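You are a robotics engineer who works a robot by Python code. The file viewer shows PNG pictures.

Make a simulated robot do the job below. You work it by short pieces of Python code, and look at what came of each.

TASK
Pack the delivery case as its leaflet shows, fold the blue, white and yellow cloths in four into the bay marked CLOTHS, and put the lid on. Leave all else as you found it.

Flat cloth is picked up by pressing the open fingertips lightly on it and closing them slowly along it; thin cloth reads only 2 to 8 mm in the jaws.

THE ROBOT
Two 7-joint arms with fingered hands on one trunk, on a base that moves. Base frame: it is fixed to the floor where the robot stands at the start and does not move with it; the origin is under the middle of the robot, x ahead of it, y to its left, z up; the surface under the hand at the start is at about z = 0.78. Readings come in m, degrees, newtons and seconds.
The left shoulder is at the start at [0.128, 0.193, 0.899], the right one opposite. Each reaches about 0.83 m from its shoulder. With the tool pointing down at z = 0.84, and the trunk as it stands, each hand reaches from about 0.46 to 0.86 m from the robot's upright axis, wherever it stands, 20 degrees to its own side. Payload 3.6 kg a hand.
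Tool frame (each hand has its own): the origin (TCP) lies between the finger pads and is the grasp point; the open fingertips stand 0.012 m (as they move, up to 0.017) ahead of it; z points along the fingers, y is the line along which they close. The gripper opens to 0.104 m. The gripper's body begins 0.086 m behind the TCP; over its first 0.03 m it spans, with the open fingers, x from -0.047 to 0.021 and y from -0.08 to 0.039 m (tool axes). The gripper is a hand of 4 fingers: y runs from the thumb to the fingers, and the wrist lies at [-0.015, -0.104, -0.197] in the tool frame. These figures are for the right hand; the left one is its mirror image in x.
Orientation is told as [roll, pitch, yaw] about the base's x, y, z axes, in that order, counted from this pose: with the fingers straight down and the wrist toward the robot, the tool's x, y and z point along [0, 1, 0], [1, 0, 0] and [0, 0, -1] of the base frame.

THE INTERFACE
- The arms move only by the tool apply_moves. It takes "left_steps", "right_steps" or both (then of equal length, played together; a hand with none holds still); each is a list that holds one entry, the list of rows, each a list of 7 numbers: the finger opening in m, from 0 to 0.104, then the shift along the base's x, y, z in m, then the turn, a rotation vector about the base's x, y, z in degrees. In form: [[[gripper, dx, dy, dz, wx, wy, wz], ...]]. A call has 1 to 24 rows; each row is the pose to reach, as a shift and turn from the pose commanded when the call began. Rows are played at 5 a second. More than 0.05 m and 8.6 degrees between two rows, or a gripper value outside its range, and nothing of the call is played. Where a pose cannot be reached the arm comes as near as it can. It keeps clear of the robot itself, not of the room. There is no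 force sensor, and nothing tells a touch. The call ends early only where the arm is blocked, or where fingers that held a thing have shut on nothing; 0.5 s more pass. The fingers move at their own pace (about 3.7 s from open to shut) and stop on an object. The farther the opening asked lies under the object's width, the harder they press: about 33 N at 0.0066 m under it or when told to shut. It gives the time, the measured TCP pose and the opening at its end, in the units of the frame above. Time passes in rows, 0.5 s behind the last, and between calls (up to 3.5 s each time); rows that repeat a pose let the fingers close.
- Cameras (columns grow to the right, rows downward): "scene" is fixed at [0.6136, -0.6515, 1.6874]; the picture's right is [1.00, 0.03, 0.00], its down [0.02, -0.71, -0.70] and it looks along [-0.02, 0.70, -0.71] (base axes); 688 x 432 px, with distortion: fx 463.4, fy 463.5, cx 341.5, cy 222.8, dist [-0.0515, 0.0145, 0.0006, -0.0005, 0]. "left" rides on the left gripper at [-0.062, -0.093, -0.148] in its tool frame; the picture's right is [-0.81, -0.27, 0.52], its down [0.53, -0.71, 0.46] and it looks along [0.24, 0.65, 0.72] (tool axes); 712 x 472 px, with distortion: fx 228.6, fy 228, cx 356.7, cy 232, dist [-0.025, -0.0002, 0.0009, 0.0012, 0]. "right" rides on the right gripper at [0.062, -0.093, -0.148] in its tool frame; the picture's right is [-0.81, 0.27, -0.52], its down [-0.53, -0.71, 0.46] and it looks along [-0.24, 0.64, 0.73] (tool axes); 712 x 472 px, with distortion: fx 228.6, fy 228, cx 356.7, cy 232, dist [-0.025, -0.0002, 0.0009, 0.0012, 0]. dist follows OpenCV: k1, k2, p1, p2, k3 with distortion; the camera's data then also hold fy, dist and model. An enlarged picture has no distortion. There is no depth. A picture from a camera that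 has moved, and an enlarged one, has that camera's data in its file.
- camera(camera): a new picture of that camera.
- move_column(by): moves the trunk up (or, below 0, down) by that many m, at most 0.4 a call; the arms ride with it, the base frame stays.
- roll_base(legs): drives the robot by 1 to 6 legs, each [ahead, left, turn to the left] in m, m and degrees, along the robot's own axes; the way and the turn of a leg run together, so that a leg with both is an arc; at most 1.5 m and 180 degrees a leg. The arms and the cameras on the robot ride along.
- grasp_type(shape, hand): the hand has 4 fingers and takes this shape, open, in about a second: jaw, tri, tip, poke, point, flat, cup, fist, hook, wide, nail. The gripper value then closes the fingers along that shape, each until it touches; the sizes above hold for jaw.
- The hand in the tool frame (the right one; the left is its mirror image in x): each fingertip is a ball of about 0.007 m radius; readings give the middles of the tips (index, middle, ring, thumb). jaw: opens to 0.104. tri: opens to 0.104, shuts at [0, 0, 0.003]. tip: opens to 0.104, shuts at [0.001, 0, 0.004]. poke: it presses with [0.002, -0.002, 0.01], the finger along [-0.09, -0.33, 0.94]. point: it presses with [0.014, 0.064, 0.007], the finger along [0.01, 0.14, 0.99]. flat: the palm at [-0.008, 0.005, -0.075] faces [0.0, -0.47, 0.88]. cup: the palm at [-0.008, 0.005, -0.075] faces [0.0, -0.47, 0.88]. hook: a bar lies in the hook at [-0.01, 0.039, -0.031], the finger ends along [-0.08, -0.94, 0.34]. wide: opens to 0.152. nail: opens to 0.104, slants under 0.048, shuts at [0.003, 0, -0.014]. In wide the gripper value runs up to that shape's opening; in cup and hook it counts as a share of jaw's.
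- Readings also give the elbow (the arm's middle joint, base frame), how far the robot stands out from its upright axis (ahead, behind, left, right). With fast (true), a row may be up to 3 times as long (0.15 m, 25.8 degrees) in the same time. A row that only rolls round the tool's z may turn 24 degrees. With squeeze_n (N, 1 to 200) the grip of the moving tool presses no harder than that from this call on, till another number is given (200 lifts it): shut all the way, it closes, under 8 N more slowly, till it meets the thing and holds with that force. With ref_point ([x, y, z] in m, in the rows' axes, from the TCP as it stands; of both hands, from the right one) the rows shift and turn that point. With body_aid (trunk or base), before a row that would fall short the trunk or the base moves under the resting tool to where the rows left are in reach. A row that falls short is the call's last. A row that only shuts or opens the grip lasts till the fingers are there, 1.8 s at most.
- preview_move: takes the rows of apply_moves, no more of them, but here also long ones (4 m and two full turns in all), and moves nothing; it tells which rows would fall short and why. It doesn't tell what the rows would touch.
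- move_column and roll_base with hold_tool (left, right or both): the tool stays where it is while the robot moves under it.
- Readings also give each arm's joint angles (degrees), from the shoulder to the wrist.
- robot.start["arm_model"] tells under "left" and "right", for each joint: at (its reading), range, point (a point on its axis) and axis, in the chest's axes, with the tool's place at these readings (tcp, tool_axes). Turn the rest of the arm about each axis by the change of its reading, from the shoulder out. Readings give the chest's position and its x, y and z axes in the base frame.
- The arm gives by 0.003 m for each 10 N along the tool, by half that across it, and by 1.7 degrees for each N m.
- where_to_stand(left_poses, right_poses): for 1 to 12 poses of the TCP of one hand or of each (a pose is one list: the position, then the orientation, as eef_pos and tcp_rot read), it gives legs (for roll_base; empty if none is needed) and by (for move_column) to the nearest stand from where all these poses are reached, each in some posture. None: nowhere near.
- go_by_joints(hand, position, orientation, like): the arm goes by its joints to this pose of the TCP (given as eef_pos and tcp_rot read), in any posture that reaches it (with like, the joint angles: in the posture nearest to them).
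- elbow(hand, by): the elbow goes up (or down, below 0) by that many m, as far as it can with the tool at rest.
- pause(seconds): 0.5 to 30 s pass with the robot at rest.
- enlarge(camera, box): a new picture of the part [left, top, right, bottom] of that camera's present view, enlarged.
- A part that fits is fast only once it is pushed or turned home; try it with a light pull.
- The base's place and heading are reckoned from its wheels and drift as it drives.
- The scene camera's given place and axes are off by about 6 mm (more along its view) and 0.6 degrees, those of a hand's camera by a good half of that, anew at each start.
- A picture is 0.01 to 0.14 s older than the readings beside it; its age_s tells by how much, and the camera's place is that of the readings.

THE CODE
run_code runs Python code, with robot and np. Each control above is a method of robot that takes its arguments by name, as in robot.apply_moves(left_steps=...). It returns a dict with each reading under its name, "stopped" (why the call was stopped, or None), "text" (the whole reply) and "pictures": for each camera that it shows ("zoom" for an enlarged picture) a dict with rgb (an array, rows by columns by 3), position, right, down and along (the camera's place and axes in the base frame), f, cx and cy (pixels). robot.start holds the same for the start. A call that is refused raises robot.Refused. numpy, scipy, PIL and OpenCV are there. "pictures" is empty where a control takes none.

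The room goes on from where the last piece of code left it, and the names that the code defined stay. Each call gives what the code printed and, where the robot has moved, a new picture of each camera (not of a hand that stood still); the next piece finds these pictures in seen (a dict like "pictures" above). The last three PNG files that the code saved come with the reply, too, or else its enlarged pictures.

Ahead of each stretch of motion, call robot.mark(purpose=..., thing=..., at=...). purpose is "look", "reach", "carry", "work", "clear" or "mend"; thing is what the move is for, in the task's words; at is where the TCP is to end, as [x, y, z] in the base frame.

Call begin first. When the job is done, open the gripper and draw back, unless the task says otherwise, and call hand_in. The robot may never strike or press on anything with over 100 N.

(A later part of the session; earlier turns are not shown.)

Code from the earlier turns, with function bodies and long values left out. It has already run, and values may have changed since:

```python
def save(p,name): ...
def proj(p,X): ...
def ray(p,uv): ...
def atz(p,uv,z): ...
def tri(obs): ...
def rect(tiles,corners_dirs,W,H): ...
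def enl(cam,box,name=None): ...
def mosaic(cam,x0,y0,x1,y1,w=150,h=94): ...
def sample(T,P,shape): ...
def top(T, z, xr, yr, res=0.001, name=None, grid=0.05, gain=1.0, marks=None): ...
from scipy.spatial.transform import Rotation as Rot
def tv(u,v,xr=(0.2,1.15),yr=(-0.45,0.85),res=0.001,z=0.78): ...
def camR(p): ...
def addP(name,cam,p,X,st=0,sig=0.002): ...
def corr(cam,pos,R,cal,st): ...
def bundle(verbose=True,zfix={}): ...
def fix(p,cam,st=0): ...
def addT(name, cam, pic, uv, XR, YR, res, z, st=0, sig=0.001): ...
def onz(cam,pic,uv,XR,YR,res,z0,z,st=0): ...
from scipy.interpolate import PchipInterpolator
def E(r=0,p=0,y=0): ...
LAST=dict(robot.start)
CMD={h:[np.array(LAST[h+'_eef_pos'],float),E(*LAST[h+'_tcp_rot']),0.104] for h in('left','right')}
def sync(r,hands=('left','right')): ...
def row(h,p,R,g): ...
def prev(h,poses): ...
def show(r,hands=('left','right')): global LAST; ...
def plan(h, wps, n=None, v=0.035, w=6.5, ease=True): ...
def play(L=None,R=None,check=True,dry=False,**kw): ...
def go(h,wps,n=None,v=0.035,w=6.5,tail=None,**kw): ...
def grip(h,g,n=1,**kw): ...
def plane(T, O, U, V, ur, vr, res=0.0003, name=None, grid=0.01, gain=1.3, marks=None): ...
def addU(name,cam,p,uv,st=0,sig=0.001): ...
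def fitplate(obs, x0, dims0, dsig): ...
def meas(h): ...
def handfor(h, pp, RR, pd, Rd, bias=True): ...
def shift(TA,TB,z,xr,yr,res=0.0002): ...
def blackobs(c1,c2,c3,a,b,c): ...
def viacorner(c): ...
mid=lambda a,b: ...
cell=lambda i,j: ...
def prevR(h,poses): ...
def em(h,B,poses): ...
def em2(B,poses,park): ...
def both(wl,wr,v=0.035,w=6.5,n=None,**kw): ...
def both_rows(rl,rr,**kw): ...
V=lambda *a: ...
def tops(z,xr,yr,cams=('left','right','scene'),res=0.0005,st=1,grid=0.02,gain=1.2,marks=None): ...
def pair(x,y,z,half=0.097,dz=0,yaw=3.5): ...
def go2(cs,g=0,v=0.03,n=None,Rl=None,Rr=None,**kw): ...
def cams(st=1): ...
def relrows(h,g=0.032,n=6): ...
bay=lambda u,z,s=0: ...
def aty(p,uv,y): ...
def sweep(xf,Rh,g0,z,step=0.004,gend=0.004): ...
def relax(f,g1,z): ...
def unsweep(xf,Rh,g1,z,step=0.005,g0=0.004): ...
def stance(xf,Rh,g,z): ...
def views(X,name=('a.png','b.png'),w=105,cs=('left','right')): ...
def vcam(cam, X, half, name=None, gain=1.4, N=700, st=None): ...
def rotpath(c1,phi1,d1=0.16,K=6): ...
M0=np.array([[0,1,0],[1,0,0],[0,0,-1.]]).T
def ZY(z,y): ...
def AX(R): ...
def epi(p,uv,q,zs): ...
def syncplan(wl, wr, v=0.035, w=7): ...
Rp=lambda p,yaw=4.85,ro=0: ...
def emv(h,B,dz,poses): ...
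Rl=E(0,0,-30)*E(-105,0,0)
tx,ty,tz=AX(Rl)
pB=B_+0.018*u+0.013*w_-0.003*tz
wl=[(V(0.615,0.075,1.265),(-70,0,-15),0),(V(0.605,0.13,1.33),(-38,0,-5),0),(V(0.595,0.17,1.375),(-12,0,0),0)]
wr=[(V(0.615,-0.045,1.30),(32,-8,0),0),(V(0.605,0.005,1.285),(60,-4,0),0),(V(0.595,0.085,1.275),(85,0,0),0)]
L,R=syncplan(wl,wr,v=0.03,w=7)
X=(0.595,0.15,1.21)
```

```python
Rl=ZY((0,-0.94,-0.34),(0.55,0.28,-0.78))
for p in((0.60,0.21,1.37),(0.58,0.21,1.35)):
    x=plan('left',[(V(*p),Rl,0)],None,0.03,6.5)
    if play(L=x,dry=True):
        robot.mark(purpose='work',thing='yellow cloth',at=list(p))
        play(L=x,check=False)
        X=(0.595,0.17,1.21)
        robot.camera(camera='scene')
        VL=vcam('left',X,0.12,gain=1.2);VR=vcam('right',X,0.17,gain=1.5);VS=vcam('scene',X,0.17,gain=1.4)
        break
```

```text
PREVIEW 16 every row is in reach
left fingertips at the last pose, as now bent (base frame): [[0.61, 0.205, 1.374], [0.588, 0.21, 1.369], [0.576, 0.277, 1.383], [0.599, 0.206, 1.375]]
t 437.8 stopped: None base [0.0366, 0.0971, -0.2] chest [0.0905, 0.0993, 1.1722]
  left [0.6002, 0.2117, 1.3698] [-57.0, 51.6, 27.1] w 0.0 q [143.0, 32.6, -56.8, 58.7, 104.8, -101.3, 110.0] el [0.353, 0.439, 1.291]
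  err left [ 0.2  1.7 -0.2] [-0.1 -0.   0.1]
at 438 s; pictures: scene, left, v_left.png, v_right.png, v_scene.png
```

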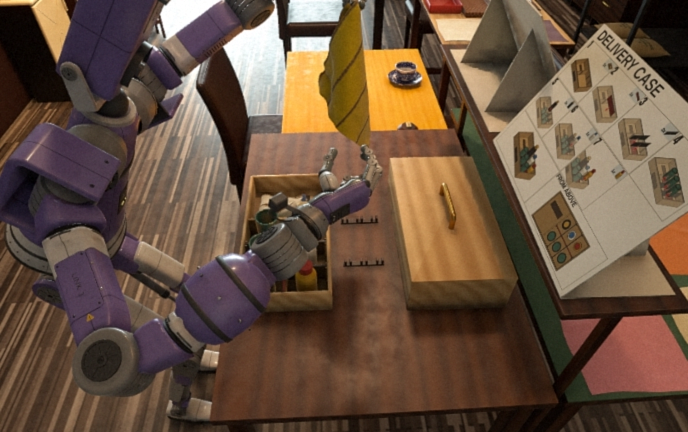

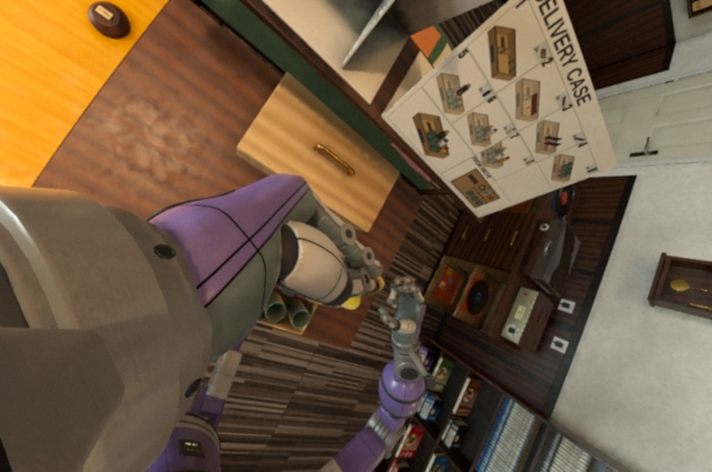

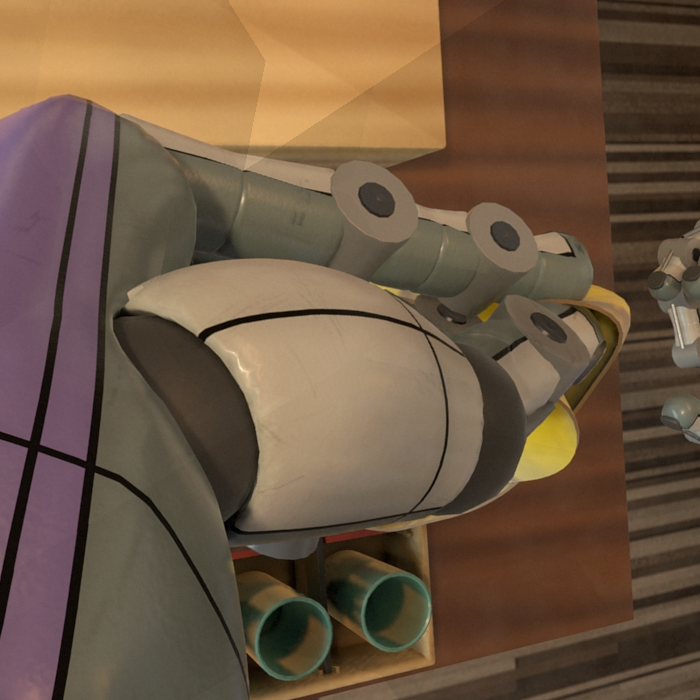

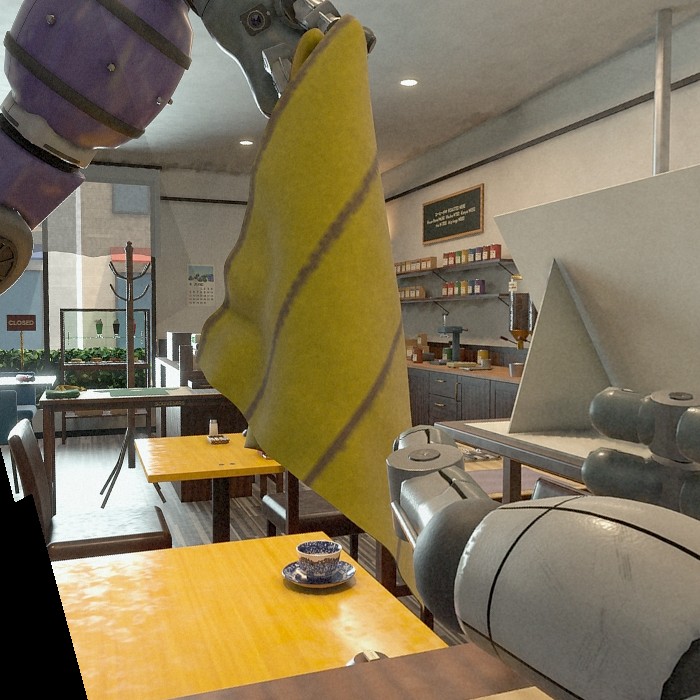

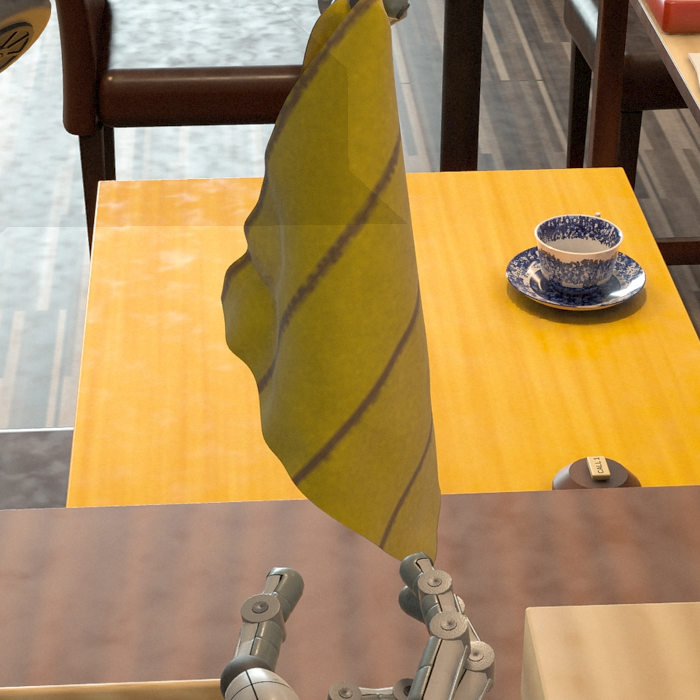

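```python
X=(0.545,0.2,1.2)
VR=vcam('right',X,0.07,gain=1.7);VS=vcam('scene',X,0.07,gain=1.6)
```

```text
at 438 s; pictures: v_right.png, v_scene.png
```

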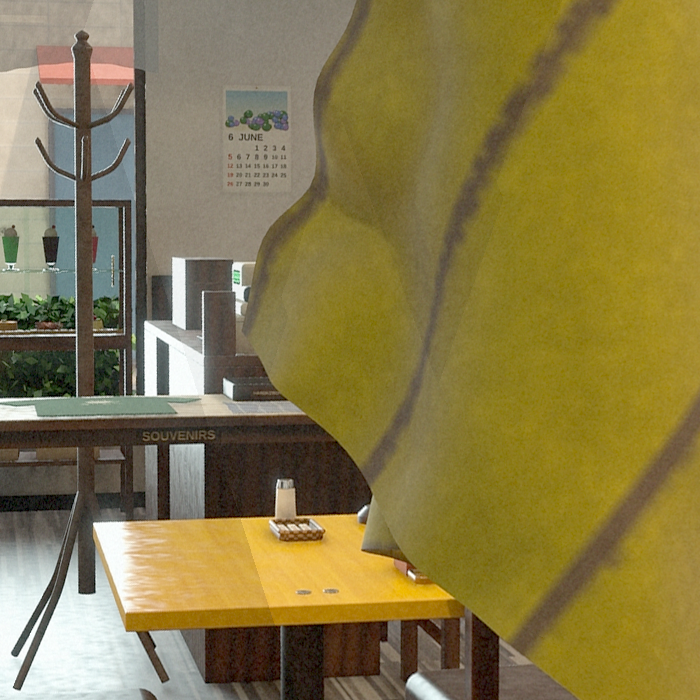

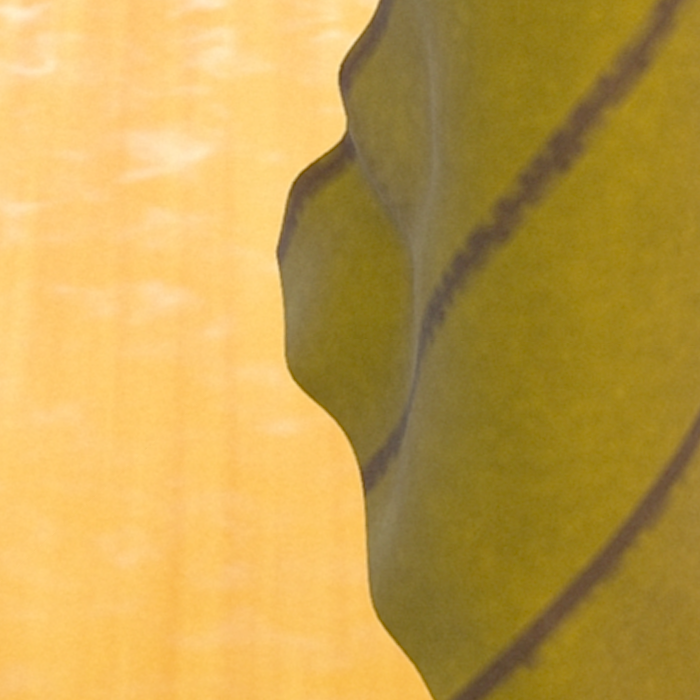

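```python
P_,e=tri([(VR,(244,333)),(VS,(278,258))]);print('P1',P_,e)
S_,e=tri([(VR,(368,480)),(VS,(366,490))]);print('stripe',S_,e)
K_,e=tri([(VR,(273,386)),(VS,(287,365))]);print('kink',K_,e)
H_,e=tri([(VR,(316,185)),(VS,(347,135))]);print('hem',H_,e)
H2,e=tri([(VR,(263,243)),(VS,(291,190))]);print('hem2',H2,e)
```

```text
P1 [0.5269 0.2354 1.2011] [0.0007, 0.0007]
stripe [0.5482 0.1885 1.1748] [0.0011, 0.0011]
kink [0.531  0.2075 1.1919] [0.0008, 0.0008]
hem [0.5419 0.2293 1.2333] [0.0005, 0.0005]
hem2 [0.5304 0.2282 1.2209] [0.0006, 0.0006]
at 438 s; pictures: none, as the robot has not moved
```

```python
pl0,Rl0=CMD['left'][0].copy(),CMD['left'][1]
for yw in(90,110,130,150):
    for p in((0.62,0.16,1.37),(0.62,0.08,1.36),(0.68,0.16,1.35)):
        Q=E(0,0,yw);x=plan('left',[(V(*p),Q*Rl0,0)],None,0.04,8)
        t=robot.preview_move(left_steps=[[row('left',*q) for q in x[:24]]])['text'].split('\n')[0][:110]
        P=V(*p)+Q.apply(P_-pl0);Rr=E(0,0,yw-180+10)*E(105,0,0);tz=AX(Rr)[2]
        x=plan('right',[(P-0.04*tz,Rr,0.03),(P+0.02*tz,Rr,0.03)],None,0.04,8)
        t2=robot.preview_move(right_steps=[[row('right',*q) for q in x[:24]]])['text'].split('\n')[0][:110]
        print(yw,p,'L:',t,'| R:',t2)
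```

```text
90 (0.62, 0.16, 1.37) L: left hand would fall short: row 10, 11, 12, 13, 14, 15 (row 10: joint 6, 7 at its end (1 is at the shoulder);  | R: right hand would fall short: row 10, 11, 12, 13, 14, 15, 16, 17, 18 (row 10: joint 6, 7 at its end (1 is at th
90 (0.62, 0.08, 1.36) L: left hand would fall short: row 9, 10, 11, 12, 13, 14, 15 (row 9: joint 6, 7 at its end (1 is at the shoulder) | R: right hand would fall short: row 10, 11, 12, 13, 14, 15, 16, 17, 18 (row 10: joint 6, 7 at its end (1 is at th
90 (0.68, 0.16, 1.35) L: left hand would fall short: row 11, 12, 13, 14, 15 (row 11: joint 6, 7 at its end (1 is at the shoulder); shor | R: right hand would fall short: row 11, 12, 13, 14, 15, 16, 17 (row 11: joint 6, 7 at its end (1 is at the should
110 (0.62, 0.16, 1.37) L: left hand would fall short: row 10, 11, 12, 13, 14, 15, 16, 17, 18 (row 10: joint 6, 7 at its end (1 is at the | R: every row is in reach
110 (0.62, 0.08, 1.36) L: left hand would fall short: row 9, 10, 11, 12, 13, 14, 15, 16, 17, 18 (row 9: joint 6, 7 at its end (1 is at t | R: every row is in reach
110 (0.68, 0.16, 1.35) L: left hand would fall short: row 10, 11, 12, 13, 14, 15, 16, 17, 18 (row 10: joint 6, 7 at its end (1 is at the | R: every row is in reach
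130 (0.62, 0.16, 1.37) L: left hand would fall short: row 10, 11, 12, 13, 14, 15, 16, 17, 18, 19, 20, 21 (row 10: joint 6, 7 at its end  | R: every row is in reach
130 (0.62, 0.08, 1.36) L: left hand would fall short: row 10, 11, 12, 13, 14, 15, 16, 17, 18, 19, 20, 21 (row 10: joint 6, 7 at its end  | R: every row is in reach
130 (0.68, 0.16, 1.35) L: left hand would fall short: row 11, 12, 13, 14, 15, 16, 17, 18, 19, 20, 21 (row 11: joint 6, 7 at its end (1 i | R: every row is in reach
150 (0.62, 0.16, 1.37) L: left hand would fall short: row 10, 11, 12, 13, 14, 15, 16, 17, 18, 19, 20, 21, 22, 23, 24 (row 10: joint 6, 7 | R: every row is in reach
150 (0.62, 0.08, 1.36) L: left hand would fall short: row 10, 11, 12, 13, 14, 15, 16, 17, 18, 19, 20, 21, 22, 23, 24 (row 10: joint 6, 7 | R: every row is in reach
150 (0.68, 0.16, 1.35) L: left hand would fall short: row 11, 12, 13, 14, 15, 16, 17, 18, 19, 20, 21, 22, 23, 24 (row 11: joint 6, 7 at  | R: every row is in reach
at 438 s; pictures: scene
```

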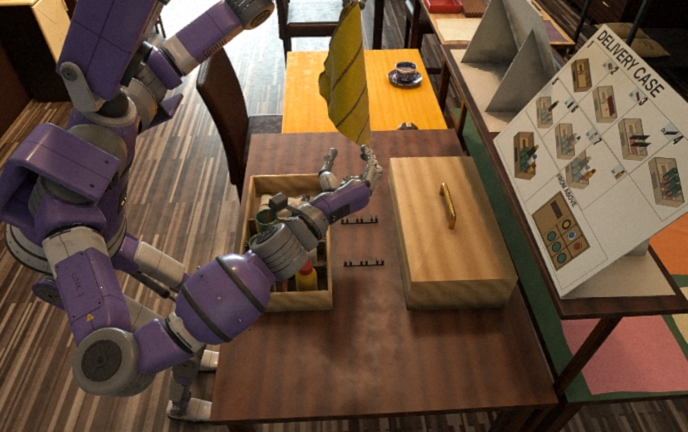

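```python
for yw,pi,ro in((-140,0,0),(-140,-20,0),(-155,-20,0),(-155,0,20),(-170,-20,10),(-140,-20,-12)):
    for p in((0.52,0.16,1.34),(0.48,0.16,1.36)):
        wl=[(V(0.57,0.2,1.36),E(0,0,-40)*E(-25,10,0),0),(V(*p),E(0,0,yw)*E(ro,pi,0),0)]
        x=plan('left',wl,None,0.04,8);idx=np.unique(np.linspace(0,len(x)-1,min(len(x),24)).round().astype(int))
        t=robot.preview_move(left_steps=[[row('left',*x[i]) for i in idx]])['text'].split('\n')[0][:130]
        print(yw,pi,ro,p,len(x),t)
Rr=E(0,0,35)*E(105,0,0);tz=AX(Rr)[2];P=V(0.56,0.165,1.15)
print(prevR('right',[(P-0.04*tz,Rr),(P+0.02*tz,Rr)]))
```

```text
-140 0 0 (0.52, 0.16, 1.34) 81 left hand would fall short: row 6, 7, 8, 9, 10, 11, 12, 20, 21, 22, 23, 24 (row 6: the arm is stretched; short by 0.0 m and 5.0 de
-140 0 0 (0.48, 0.16, 1.36) 81 left hand would fall short: row 6, 7, 8, 9, 10, 11, 12, 20, 21, 22, 23, 24 (row 6: the arm is stretched; short by 0.001 m and 6.0 
-140 -20 0 (0.52, 0.16, 1.34) 82 left hand would fall short: row 6, 7, 8, 9, 10, 11, 12, 19, 20, 21, 22, 23, 24 (row 6: the arm is stretched; short by 0.001 m and 
-140 -20 0 (0.48, 0.16, 1.36) 82 left hand would fall short: row 6, 7, 8, 9, 10, 11, 12, 18, 19, 20, 21, 22, 23, 24 (row 6: the arm is stretched; short by 0.0 m an
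-155 -20 0 (0.52, 0.16, 1.34) 75 left hand would fall short: row 7, 8, 9, 10, 11, 18, 19, 20, 21, 22, 23, 24 (row 7: the arm is stretched; short by 0.001 m and 10.
-155 -20 0 (0.48, 0.16, 1.36) 75 left hand would fall short: row 7, 8, 9, 10, 11, 18, 19, 20, 21, 22, 23, 24 (row 7: the arm is stretched; short by 0.001 m and 10.
-155 0 20 (0.52, 0.16, 1.34) 71 left hand would fall short: row 7, 8, 9, 10, 11, 20, 21, 22, 23, 24 (row 7: the arm is stretched; short by 0.001 m and 7.0 degrees
-155 0 20 (0.48, 0.16, 1.36) 71 left hand would fall short: row 7, 8, 9, 10, 11, 20, 21, 22, 23, 24 (row 7: the arm is stretched; short by 0.001 m and 6.0 degrees
-170 -20 10 (0.52, 0.16, 1.34) 68 left hand would fall short: row 7, 8, 9, 10, 11, 18, 19, 20, 21, 22, 23, 24 (row 7: the arm is stretched; short by 0.001 m and 7.0
-170 -20 10 (0.48, 0.16, 1.36) 68 left hand would fall short: row 7, 8, 9, 10, 11, 18, 19, 20, 21, 22, 23, 24 (row 7: the arm is stretched; short by 0.001 m and 8.0
-140 -20 -12 (0.52, 0.16, 1.34) 82 left hand would fall short: row 6, 7, 8, 9, 10, 11, 12, 18, 19, 20, 21, 22, 23, 24 (row 6: the arm is stretched; short by 0.001 m 
-140 -20 -12 (0.48, 0.16, 1.36) 82 left hand would fall short: row 6, 7, 8, 9, 10, 11, 12, 18, 19, 20, 21, 22, 23, 24 (row 6: the arm is stretched; short by 0.002 m 
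every row is in reach
at 438 s; pictures: scene
```

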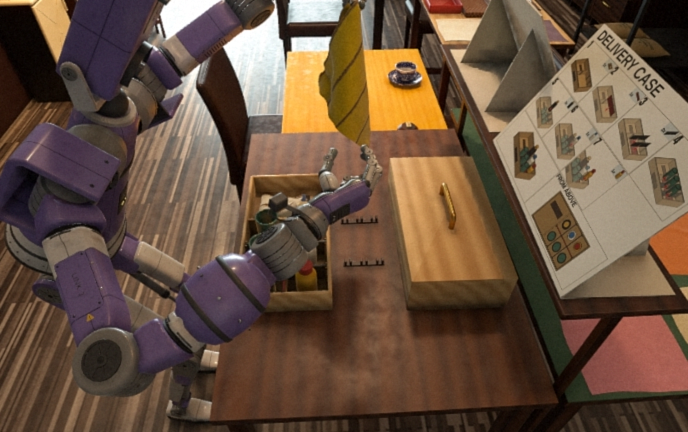

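```python
from scipy.spatial.transform import RotationSpline
def splan(h,W,v=0.035,w=7,n=0):
    f=lambda e:e if isinstance(e,Rot) else E(*e)
    P=np.array([CMD[h][0]]+[x[0] for x in W]);Rs=Rot.concatenate([CMD[h][1]]+[f(x[1]) for x in W]);G=[CMD[h][2]]+[x[2] for x in W]
    seg=[max(np.linalg.norm(P[i+1]-P[i])/v,np.degrees((Rs[i+1]*Rs[i].inv()).magnitude())/w,0.8) for i in range(len(W))]
    t=np.r_[0,np.cumsum(seg)];N=max(n,int(np.ceil(t[-1]*1.2+1)));fp=PchipInterpolator(t,P);fr=RotationSpline(t,Rs)
    while True:
        u=np.arange(1,N+1)/N;s=np.minimum(t[-1]*(0.45*u+0.55*(3*u*u-2*u**3)),t[-1])
        out=[(fp(x),fr(x),G[min(np.searchsorted(t,x-1e-9),len(G)-1)]) for x in s];pp=[CMD[h]]+out
        if all(np.linalg.norm(b[0]-a[0])<0.049 and np.degrees((b[1]*a[1].inv()).magnitude())<8.4 for a,b in zip(pp,pp[1:])): return out
        N+=1
def pv(**kw):
    N=max(len(x) for x in kw.values());idx=np.unique(np.linspace(0,N-1,min(N,24)).round().astype(int))
    return robot.preview_move(**{h+'_steps':[[row(h,*x[min(i,len(x)-1)]) for i in idx]] for h,x in kw.items()})['text'].split('\n')[0]
for yw,pi,ro in((-140,0,0),(-140,-25,0),(-155,-25,0),(-140,-30,20),(-140,-30,-20)):
    for p in((0.52,0.16,1.30),(0.47,0.16,1.30)):
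        wl=[(V(0.55,0.19,1.33),E(0,0,-30)*E(-25,10,0),0),(V(0.53,0.17,1.31),E(0,0,-85)*E(ro/2,pi/2,0),0),(V(*p),E(0,0,yw)*E(ro,pi,0),0)]
        x=splan('left',wl,0.04,8)
        print(yw,pi,ro,p,len(x),pv(left=x)[:170])
```

```text
-140 0 0 (0.52, 0.16, 1.3) 32 left hand would fall short: row 21, 22, 23, 24 (row 21: joint 1, 7 at its end (1 is at the shoulder); short by 0.002 m and 129.0 degrees; the last pose is in reach with t
-140 0 0 (0.47, 0.16, 1.3) 32 left hand would fall short: row 21, 22, 23, 24 (row 21: joint 1, 7 at its end (1 is at the shoulder); short by 0.004 m and 134.0 degrees; another posture of the arm reach
-140 -25 0 (0.52, 0.16, 1.3) 34 left hand would fall short: row 22, 23, 24 (row 22: joint 5, 6 at its end (1 is at the shoulder); short by 0.002 m and 7.0 degrees; no clear posture reaches the last pose
-140 -25 0 (0.47, 0.16, 1.3) 34 left hand would fall short: row 23, 24 (row 23: joint 1, 7 at its end (1 is at the shoulder); short by 0.005 m and 121.0 degrees; the last pose is in reach with the trunk
-155 -25 0 (0.52, 0.16, 1.3) 36 left hand would fall short: row 20, 21, 22, 23, 24 (row 20: joint 5, 6 at its end (1 is at the shoulder); short by 0.001 m and 6.0 degrees; no clear posture reaches the l
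-155 -25 0 (0.47, 0.16, 1.3) 36 left hand would fall short: row 21, 22, 23, 24 (row 21: joint 1, 7 at its end (1 is at the shoulder); short by 0.003 m and 121.0 degrees; no clear posture reaches the las
-140 -30 20 (0.52, 0.16, 1.3) 34 left hand would fall short: row 23, 24 (row 23: joint 1, 5, 7 at its end (1 is at the shoulder); short by 0.003 m and 96.0 degrees; another posture of the arm reaches the
-140 -30 20 (0.47, 0.16, 1.3) 34 left hand would fall short: row 23, 24 (row 23: joint 1, 7 at its end (1 is at the shoulder); short by 0.006 m and 111.0 degrees; another posture of the arm reaches the l
-140 -30 -20 (0.52, 0.16, 1.3) 34 left hand would fall short: row 19, 20, 21, 22, 23, 24 (row 19: joint 6 at its end (1 is at the shoulder); short by 0.002 m and 5.0 degrees; no clear posture reaches the 
-140 -30 -20 (0.47, 0.16, 1.3) 34 left hand would fall short: row 20, 21, 22, 23, 24 (row 20: joint 5, 6 at its end (1 is at the shoulder); short by 0.003 m and 5.0 degrees; no clear posture reaches the l
at 438 s; pictures: scene
```

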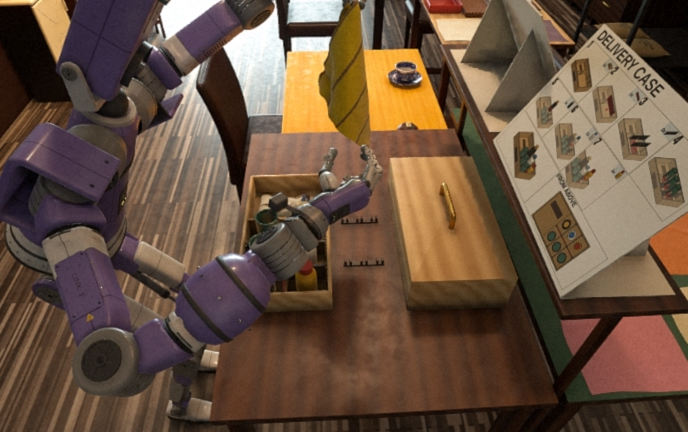

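```python
for yw,pi,ro in((-115,0,0),(-125,-15,10),(-130,-25,20),(-120,-15,0)):
    for p in((0.48,0.16,1.30),(0.48,0.16,1.27),(0.48,0.22,1.30)):
        wl=[(V(0.55,0.19,1.33),E(0,0,-30)*E(-25,10,0),0),(V(0.52,0.17,1.31),E(0,0,-80)*E(ro/2,pi/2,0),0),(V(*p),E(0,0,yw)*E(ro,pi,0),0)]
        x=splan('left',wl,0.04,8)
        print(yw,pi,ro,p,len(x),pv(left=x)[:120])
for yw in(35,50,60):
    Rr=E(0,0,yw)*E(100,0,0);tz=AX(Rr)[2];P=V(0.535,0.15,1.11)
    print(yw,pv(right=splan('right',[(P-0.05*tz,Rr,0.03),(P+0.02*tz,Rr,0.03)])))
```

```text
-115 0 0 (0.48, 0.16, 1.3) 29 every row is in reach
-115 0 0 (0.48, 0.16, 1.27) 29 every row is in reach
-115 0 0 (0.48, 0.22, 1.3) 29 every row is in reach
-125 -15 10 (0.48, 0.16, 1.3) 31 every row is in reach
-125 -15 10 (0.48, 0.16, 1.27) 31 every row is in reach
-125 -15 10 (0.48, 0.22, 1.3) 31 every row is in reach
-130 -25 20 (0.48, 0.16, 1.3) 33 left hand would fall short: row 24 (row 24: joint 1, 7 at its end (1 is at the shoulder); short by 0.002 m and 119.0 deg
-130 -25 20 (0.48, 0.16, 1.27) 33 left hand would fall short: row 24 (row 24: joint 1, 7 at its end (1 is at the shoulder); short by 0.002 m and 118.0 deg
-130 -25 20 (0.48, 0.22, 1.3) 33 left hand would fall short: row 24 (row 24: joint 1, 7 at its end (1 is at the shoulder); short by 0.003 m and 113.0 deg
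-120 -15 0 (0.48, 0.16, 1.3) 30 every row is in reach
-120 -15 0 (0.48, 0.16, 1.27) 30 every row is in reach
-120 -15 0 (0.48, 0.22, 1.3) 30 every row is in reach
35 every row is in reach
50 every row is in reach
60 every row is in reach
at 438 s; pictures: scene
```

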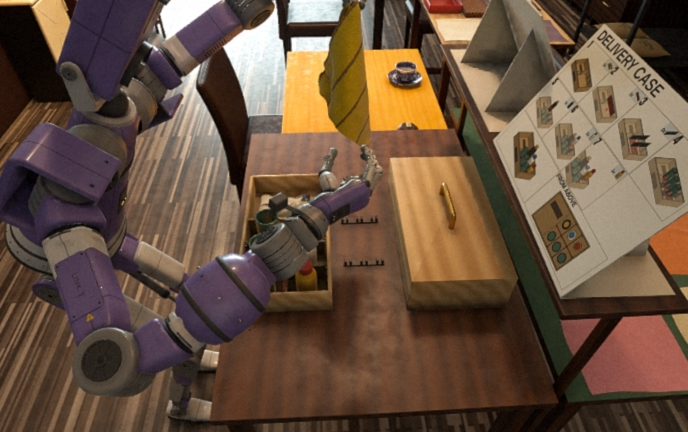

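```python
wl=[(V(0.55,0.19,1.34),E(0,0,-30)*E(-25,10,0),0),(V(0.515,0.17,1.32),E(0,0,-80)*E(0,-4,0),0),(V(0.48,0.16,1.305),E(0,0,-122)*E(6,-12,0),0)]
L=splan('left',wl,0.04,8)
R=splan('right',[(V(0.615,0.045,1.13),E(0,0,40)*E(95,0,0),0.04)],n=len(L))
if play(L=L,R=R,dry=True):
    robot.mark(purpose='reach',thing='yellow cloth',at=[0.615,0.045,1.13])
    play(L=L,R=R,check=False)
    X=(0.50,0.15,1.14)
    robot.camera(camera='scene')
    VL=vcam('left',X,0.12,gain=1.2);VR=vcam('right',X,0.15,gain=1.5);VS=vcam('scene',X,0.17,gain=1.4)
```

```text
PREVIEW 30 every row is in reach
left fingertips at the last pose, as now bent (base frame): [[0.469, 0.166, 1.3], [0.491, 0.161, 1.304], [0.505, 0.168, 1.371], [0.48, 0.167, 1.301]]
right fingertips at the last pose, as now bent (base frame): [[0.633, 0.066, 1.139], [0.632, 0.067, 1.121], [0.643, 0.0, 1.099], [0.591, 0.03, 1.13]]
t 445.0 stopped: None base [0.0366, 0.0971, -0.2] chest [0.0904, 0.0994, 1.173]
  left [0.4802, 0.1619, 1.3049] [5.9, -12.2, -121.9] w 0.0 q [132.7, 21.6, -44.4, 62.9, 129.5, -112.3, -48.7] el [0.392, 0.387, 1.257]
  right [0.6143, 0.0454, 1.1296] [95.2, 0.1, 39.9] w 0.0398 q [92.4, 26.4, -41.8, 54.2, -38.6, 79.0, -165.5] el [0.376, -0.215, 1.056]
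  err left [ 0.2  1.9 -0.1] [-0.1  0.2  0.1]
  err right [-0.7  0.4 -0.4] [ 0.1  0.2 -0.1]
at 447 s; pictures: scene, right, left, v_left.png, v_right.png, v_scene.png
```

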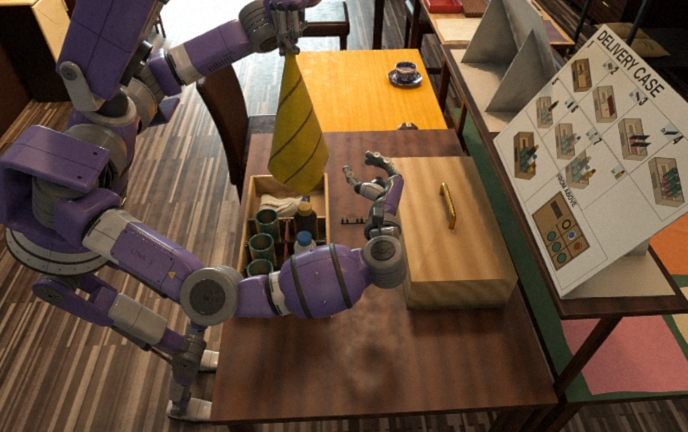

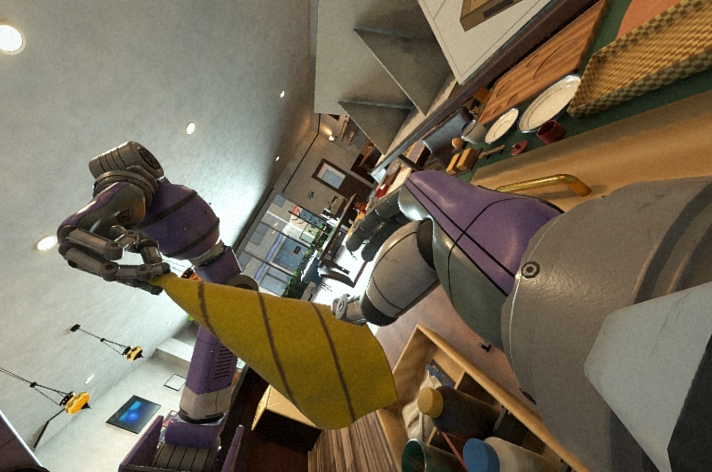

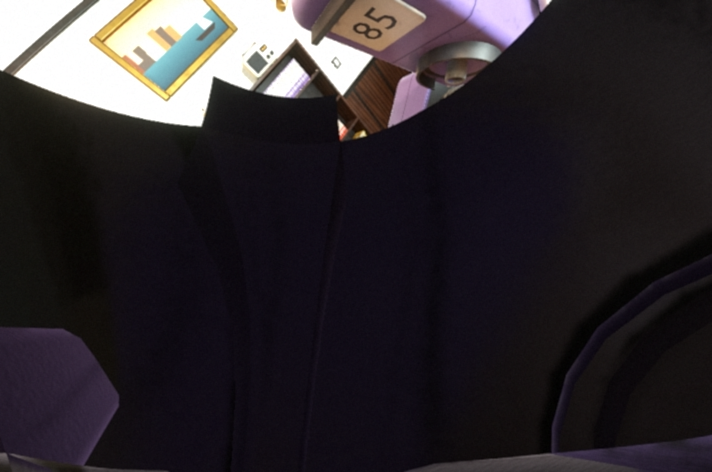

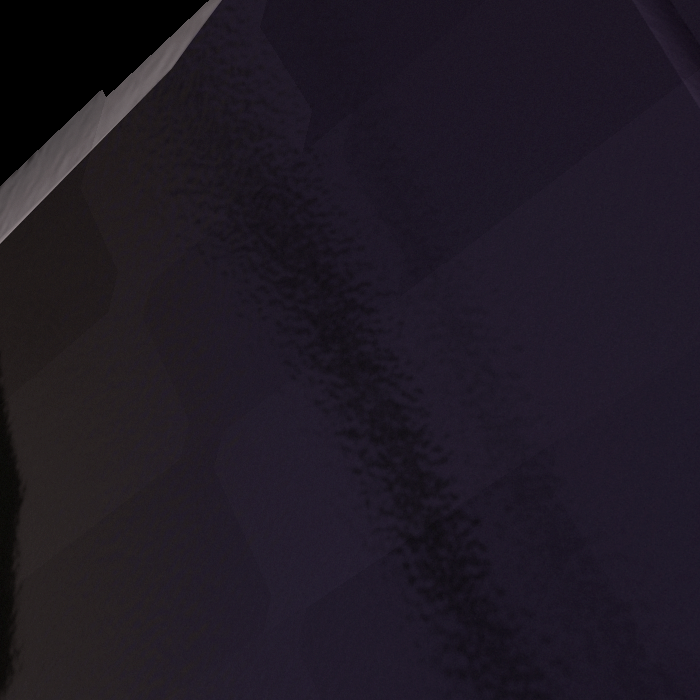

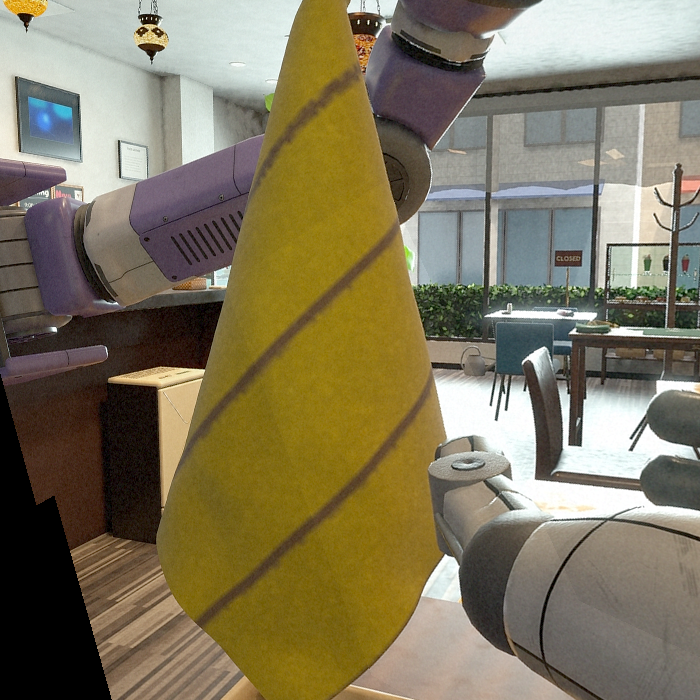

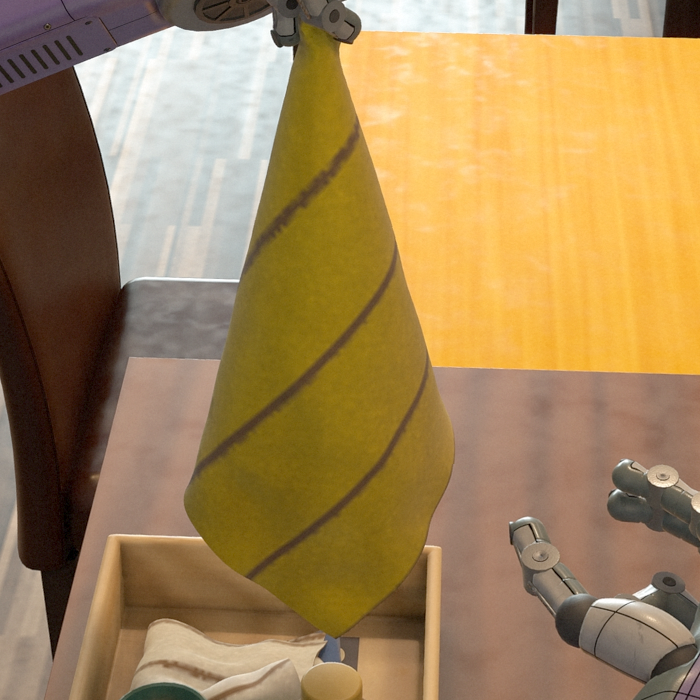

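```python
X=(0.49,0.16,1.13)
VR=vcam('right',X,0.18,gain=1.5);VS=vcam('scene',X,0.18,gain=1.4)
```

```text
at 448 s; pictures: v_right.png, v_scene.png
```

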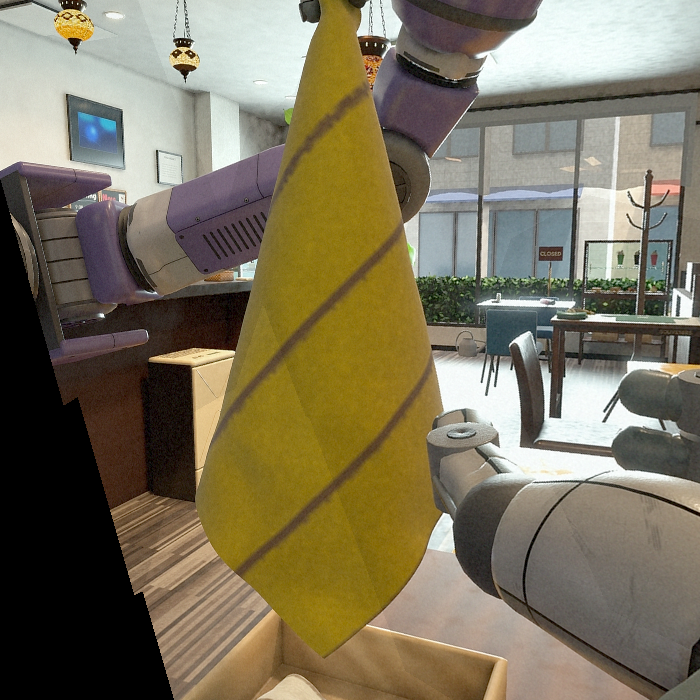

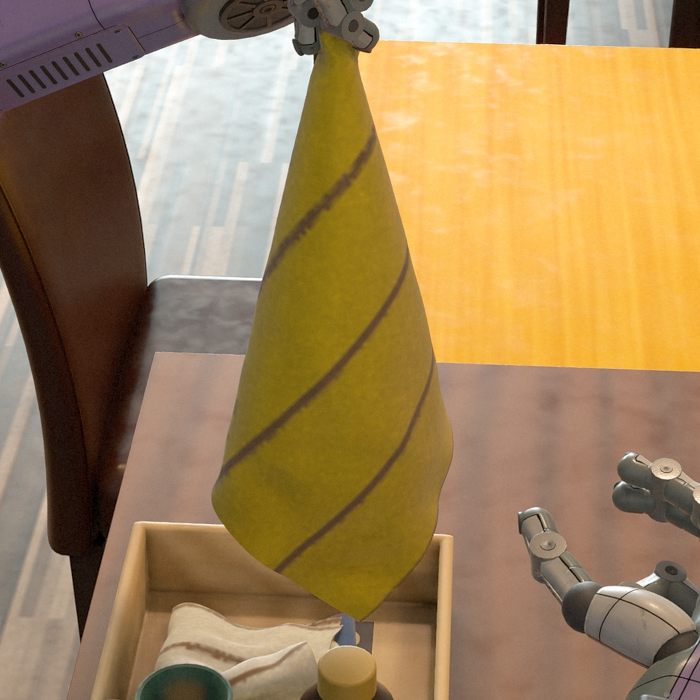

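```python
robot.mark(purpose='reach',thing='yellow cloth',at=[0.47,0.08,1.24])
r=robot.move_column(by=0.09);show(r);sync(r);CMD['left'][2]=0
wl=[(V(0.53,0.17,1.42),E(0,0,-60)*E(-5,-4,0),0),(V(0.59,0.15,1.45),E(0,0,25)*E(-25,-5,0),0)]
L=splan('left',wl,0.04,8)
Rr=E(0,0,15)*E(0,-108,0)
R=splan('right',[(V(0.55,-0.03,1.22),E(0,0,20)*E(60,-45,0),0.04),(V(0.45,0.07,1.225),Rr,0.04)],n=len(L))
print(len(L),len(R),pv(left=L),pv(right=R),pv(left=L,right=R))
```

```text
t 449.4 stopped: None base [0.0366, 0.0971, -0.2] chest [0.0594, 0.0995, 1.2683]
  left [0.4823, 0.1614, 1.3929] [6.2, -12.1, -122.2] w 0.0 q [122.9, 18.3, -45.8, 53.1, 125.7, -115.1, -56.3] el [0.365, 0.37, 1.36]
  right [0.6157, 0.0461, 1.2168] [95.2, 0.0, 39.8] w 0.0398 q [86.9, 15.9, -31.4, 32.3, -50.8, 90.2, -170.6] el [0.37, -0.164, 1.177]
24 28 every row is in reach right hand would fall short: row 7, 8, 9, 10, 11, 12, 13, 14, 15, 16, 17, 18, 19, 20, 21, 22, 23, 24 (row 7: joint 7 at its end (1 is at the shoulder); short by 0.009 m and 6.0 degrees; another posture of the arm reaches the last pose; with body_aid the robot looks for a place from which the rows are in reach) right hand would fall short: row 7, 8, 9, 10, 11, 12, 13, 14, 15, 16, 17, 18, 19, 20, 21, 22, 23, 24 (row 7: joint 7 at its end (1 is at the shoulder); short by 0.009 m and 6.0 degrees; another posture of the arm reaches the last pose; with body_aid the robot looks for a place from which the rows are in reach)
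at 449 s; pictures: scene, right, left
```

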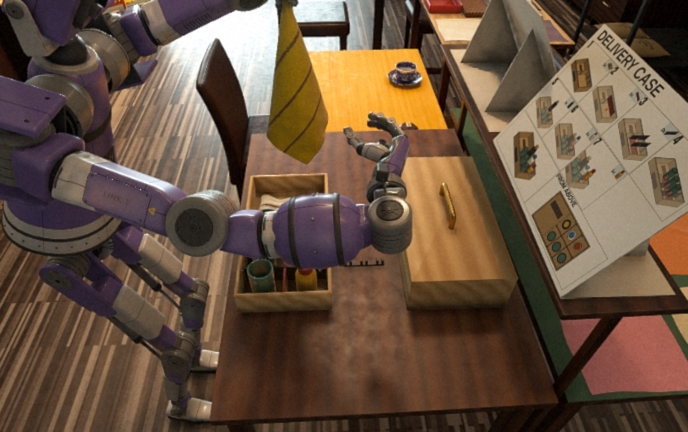

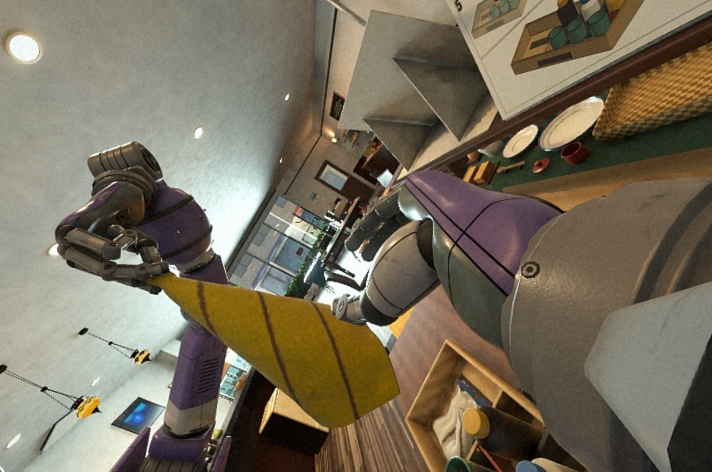

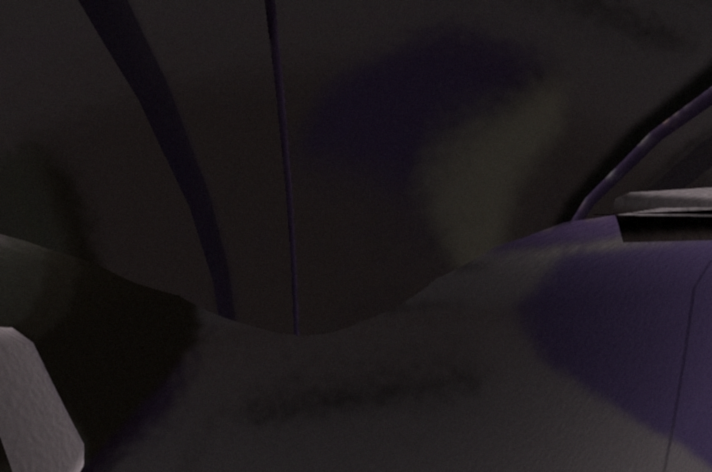

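```python
cands={}
for nm,mid in dict(a=[(V(0.54,-0.06,1.27),E(75,0,0)),(V(0.50,-0.03,1.27),E(25,-55,0))],b=[(V(0.54,-0.06,1.27),E(75,-10,-10))],c=[(V(0.54,-0.08,1.27),E(50,-20,0))],d=[(V(0.54,-0.08,1.27),E(90,0,-10)),(V(0.5,-0.03,1.25),E(0,0,-10)*E(50,-60,0))]).items():
    for yw in(15,0,-15):
        Rr=E(0,0,yw)*E(0,-108,0)
        R=splan('right',[(p,q,0.04) for p,q in mid]+[(V(0.47,0.03,1.235),Rr,0.04)],0.04,8);cands[nm,yw]=R
        print(nm,yw,len(R),pv(right=R)[:200])
```

```text
a 15 29 right hand would fall short: row 15, 16, 17, 18, 19, 20, 21, 22, 23, 24 (row 15: joint 4 at its end (1 is at the shoulder); short by 0.003 m and 4.0 degrees; another posture of the arm reaches the las
a 0 29 right hand would fall short: row 15, 16, 17, 18, 19, 20, 21, 22, 23, 24 (row 15: joint 4 at its end (1 is at the shoulder); short by 0.006 m and 6.0 degrees; another posture of the arm reaches the las
a -15 30 right hand would fall short: row 15, 16, 17, 18, 19, 20, 21, 22, 23, 24 (row 15: joint 4 at its end (1 is at the shoulder); short by 0.011 m and 14.0 degrees; another posture of the arm reaches the la
b 15 25 right hand would fall short: row 14, 15, 16, 17, 18, 19, 20, 21, 22, 23, 24 (row 14: joint 4, 5 at its end (1 is at the shoulder); short by 0.007 m and 6.0 degrees; another posture of the arm reaches 
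b 0 27 right hand would fall short: row 13, 14, 15, 16, 17, 18, 19, 20, 21, 22, 23, 24 (row 13: joint 4, 5 at its end (1 is at the shoulder); short by 0.005 m and 5.0 degrees; another posture of the arm reac
b -15 28 right hand would fall short: row 13, 14, 15, 16, 17, 18, 19, 20, 21, 22, 23, 24 (row 13: joint 4, 5 at its end (1 is at the shoulder); short by 0.007 m and 8.0 degrees; another posture of the arm reac
c 15 25 right hand would fall short: row 16, 17, 18, 19, 20, 21, 22, 23, 24 (row 16: joint 4, 5 at its end (1 is at the shoulder); short by 0.013 m and 9.0 degrees; another posture of the arm reaches the last
c 0 26 right hand would fall short: row 15, 16, 17, 18, 19, 20, 21, 22, 23, 24 (row 15: joint 4, 5 at its end (1 is at the shoulder); short by 0.006 m and 4.0 degrees; another posture of the arm reaches the 
c -15 28 right hand would fall short: row 15, 16, 17, 18, 19, 20, 21, 22, 23, 24 (row 15: joint 4 at its end (1 is at the shoulder); short by 0.009 m and 9.0 degrees; another posture of the arm reaches the las
d 15 30 right hand would fall short: row 21, 22, 23, 24 (row 21: joint 5, 7 at its end (1 is at the shoulder); short by 0.008 m and 5.0 degrees; another posture of the arm reaches the last pose; with body_aid
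d 0 32 right hand would fall short: row 17, 18, 19, 20, 21, 22, 23, 24 (row 17: joint 4, 5 at its end (1 is at the shoulder); short by 0.005 m and 3.0 degrees; another posture of the arm reaches the last pos
d -15 34 right hand would fall short: row 16, 17, 18, 19, 20, 21, 22, 23, 24 (row 16: joint 4, 5 at its end (1 is at the shoulder); short by 0.007 m and 7.0 degrees; another posture of the arm reaches the last
at 453 s; pictures: scene
```

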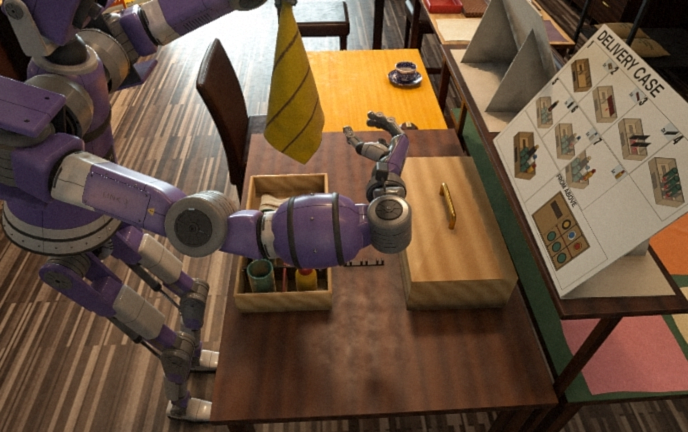

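```python
from scipy.optimize import least_squares
AM=robot.start['arm_model']
def fk(h,q,r=None):
    r=r or LAST;m=AM[h];R=np.eye(3);t=np.zeros(3);pts=[]
    for i in range(7):
        p=np.array(m['point'][i]);pts.append(R@p+t)
        Q=Rot.from_rotvec(np.array(m['axis'][i])*np.radians(q[i]-m['at'][i])).as_matrix()
        t=t+R@(p-Q@p);R=R@Q
    C=np.array(r['chest axes']).T;c=np.array(r['chest position'])
    return C@(R@np.array(m['tcp'])+t)+c,C@R@np.array(m['tool_axes']).T,np.array(pts)@C.T+c
p,M,pts=fk('right',LAST['right_joint angles']);print(p.round(3),LAST['right_eef_pos'],(M-CMD['right'][1].as_matrix()@M0).round(2),pts[3].round(3),LAST['right_elbow'])
def ik(h,P,R,n=40,seed=0):
    rg=np.array(AM[h]['range']);rs=np.random.RandomState(seed);Mt=R.as_matrix()@M0;out=[]
    def f(q):
        p,M,_=fk(h,q);return np.r_[(p-P)*10,Rot.from_matrix(M@Mt.T).as_rotvec(),0.002*((q-rg.mean(1))/(rg[:,1]-rg[:,0])*2)**3]
    for k in range(n):
        s=least_squares(f,rg[:,0]+(rg[:,1]-rg[:,0])*rs.uniform(0.1,0.9,7),bounds=(rg[:,0],rg[:,1]),max_nfev=60)
        if np.linalg.norm(s.fun[:6])<0.01 and not any(np.abs(s.x-o).max()<20 for o in out): out.append(s.x)
    return [(q.round(),round(float(np.minimum(q-rg[:,0],rg[:,1]-q).min())),fk(h,q)[2][3].round(2)) for q in out]
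for z,y in(((0.35,0.0,0.93),(-1,0,0.3)),((0.5,0.3,0.8),(-0.8,-0.45,0.5)),((0.65,0.4,0.65),(-0.6,-0.4,0.7))):
    print(z)
    for s in ik('right',V(0.54,0.10,1.27),ZY(z,y),n=14): print('   ',s)
```

```text
[0.616 0.046 1.217] [0.6157, 0.0461, 1.2168] [[ 0.  0.  0.]
 [-0. -0.  0.]
 [ 0. -0.  0.]] [ 0.371 -0.164  1.177] [0.37, -0.164, 1.177]
(0.35, 0.0, 0.93)
    (array([ 66.,  -1., -44.,  53.,  21., 102., -36.]), 13, array([ 0.32, -0.07,  1.07]))
    (array([  70.,    3.,  -58.,   53., -148., -105.,  138.]), 10, array([ 0.34, -0.08,  1.08]))
    (array([  58.,  -19.,   -4.,   53.,  164., -101.,  166.]), 0, array([0.29, 0.01, 1.05]))
(0.5, 0.3, 0.8)
    (array([ 57.,   7., -46.,  73.,  31.,  83., -11.]), 30, array([ 0.29, -0.11,  1.03]))
    (array([  45.,  -22.,    0.,   73.,  159.,  -80., -157.]), 1, array([0.24, 0.03, 1.02]))
    (array([  75.,   16.,  -77.,   73., -122.,  -97.,  154.]), 18, array([ 0.34, -0.15,  1.1 ]))
(0.65, 0.4, 0.65)
    (array([ 48.,  10., -40.,  90.,  31.,  61., -10.]), 33, array([ 0.25, -0.13,  1.01]))
    (array([  36.,  -21.,   -4.,   90.,  155.,  -59., -149.]), 2, array([0.2 , 0.02, 0.99]))
    (array([ 39.,  -7., -18.,  90.,  -3.,  56.,  15.]), 16, array([ 0.21, -0.04,  0.98]))
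    (array([  71.,   24.,  -75.,   90., -116.,  -82.,  151.]), 21, array([ 0.32, -0.19,  1.09]))
at 453 s; pictures: none, as the robot has not moved
```

```python
def ikn(h,P,R,q0):
    rg=np.array(AM[h]['range']);Mt=R.as_matrix()@M0
    def f(q):
        p,M,_=fk(h,q);return np.r_[(p-P)*10,Rot.from_matrix(M@Mt.T).as_rotvec(),0.0001*(q-q0)]
    s=least_squares(f,np.clip(q0,rg[:,0]+1,rg[:,1]-1),bounds=(rg[:,0],rg[:,1]));return s.x,np.linalg.norm(s.fun[:6])
def jpath(h,qs,g,N):
    qs=np.array(qs,float);fq=PchipInterpolator(np.linspace(0,1,len(qs)),qs)
    while True:
        u=np.arange(1,N+1)/N;u=0.6*u+0.4*(3*u*u-2*u**3);out=[]
        for s in u:
            p,M,_=fk(h,fq(s));out.append((p,Rot.from_matrix(M@M0.T),g))
        pp=[CMD[h]]+out
        if all(np.linalg.norm(b[0]-a[0])<0.049 and np.degrees((b[1]*a[1].inv()).magnitude())<8.4 for a,b in zip(pp,pp[1:])): return out
        N+=1
Rr=ZY((0.5,0.25,0.83),(-0.8,-0.35,0.5))
q1,e=ikn('right',V(0.50,0.0,1.215),Rr,np.array([57,7,-46,73,31,83,-11.]));print(q1.round(),e)
q0=np.array(LAST['right_joint angles'])
R=jpath('right',[q0,q1],0.035,20);print(len(R));print(np.array([x[0] for x in R[::3]]).round(2))
L=splan('left',wl,0.04,8,n=len(R))
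print(pv(right=R));print(pv(left=L,right=R))
```

```text
[ 47.  20. -42.  81.  31.  91. -10.] 8.591928408535417e-06
30
[[0.61 0.05 1.22]
 [0.6  0.05 1.23]
 [0.59 0.05 1.24]
 [0.58 0.04 1.25]
 [0.57 0.04 1.25]
 [0.56 0.03 1.25]
 [0.55 0.02 1.24]
 [0.53 0.02 1.24]
 [0.52 0.01 1.23]
 [0.51 0.   1.22]]
right hand would fall short: row 23 (row 23: joint 6 at its end (1 is at the shoulder); short by 0.009 m and 313.0 degrees; another posture of the arm reaches the last pose; with body_aid the robot looks for a place from which the rows are in reach)
right hand would fall short: row 23 (row 23: joint 6 at its end (1 is at the shoulder); short by 0.009 m and 313.0 degrees; another posture of the arm reaches the last pose; with body_aid the robot looks for a place from which the rows are in reach)
at 453 s; pictures: scene
```

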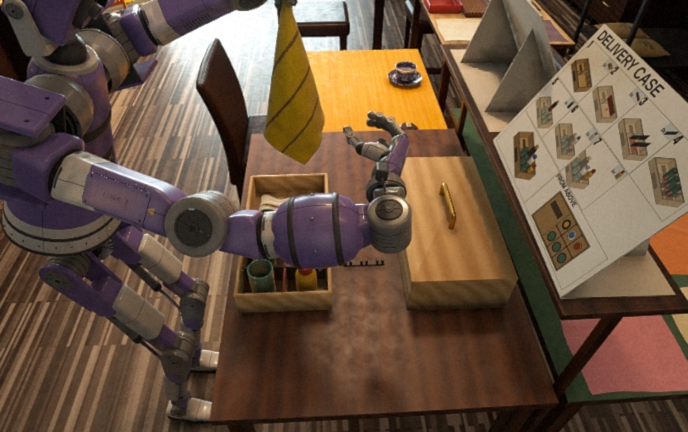

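```python
def rows_unwrapped(h,x):
    out=[];prev_=np.zeros(3)
    for q in x:
        r_=np.array(row(h,*q));v=r_[4:];n=np.linalg.norm(v)
        if n>1e-6:
            alt=v*(n-360)/n
            if np.linalg.norm(alt-prev_)<np.linalg.norm(v-prev_): v=alt
        r_[4:]=v;prev_=v;out.append([float(a) for a in r_])
    return out
def pv(**kw):
    N=max(len(x) for x in kw.values());idx=np.unique(np.linspace(0,N-1,min(N,24)).round().astype(int))
    return robot.preview_move(**{h+'_steps':[rows_unwrapped(h,[x[min(i,len(x)-1)] for i in idx])] for h,x in kw.items()})['text'].split('\n')[0]
t=pv(left=L,right=R);print(t)
if 'every row' in t:
    robot.mark(purpose='reach',thing='yellow cloth',at=[0.50,0.0,1.215])
    play(L=L,R=R,check=False)
    X=(0.57,0.13,1.27)
    robot.camera(camera='scene')
    VL=vcam('left',X,0.11,gain=1.2);VR=vcam('right',X,0.15,gain=1.5);VS=vcam('scene',X,0.15,gain=1.4)
```

```text
every row is in reach
t 459.5 stopped: None base [0.0366, 0.0971, -0.2] chest [0.0586, 0.0995, 1.2681]
  left [0.5875, 0.1497, 1.4526] [-25.5, -5.0, 25.2] w 0.0 q [146.0, 23.3, -79.5, 74.0, 80.4, -92.4, 83.2] el [0.309, 0.389, 1.45]
  right [0.4982, -0.0009, 1.2178] [-178.5, -33.9, -156.3] w 0.0335 q [45.8, 19.2, -40.6, 82.0, 30.1, 90.1, -9.6] el [0.238, -0.178, 1.007]
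  err left [-2.5 -0.3  2.6] [-0.5 -0.2  0.2]
  err right [-1.8 -0.9  2.8] [0.2 0.1 0.1]
at 461 s; pictures: scene, right, left, v_left.png, v_right.png, v_scene.png
```

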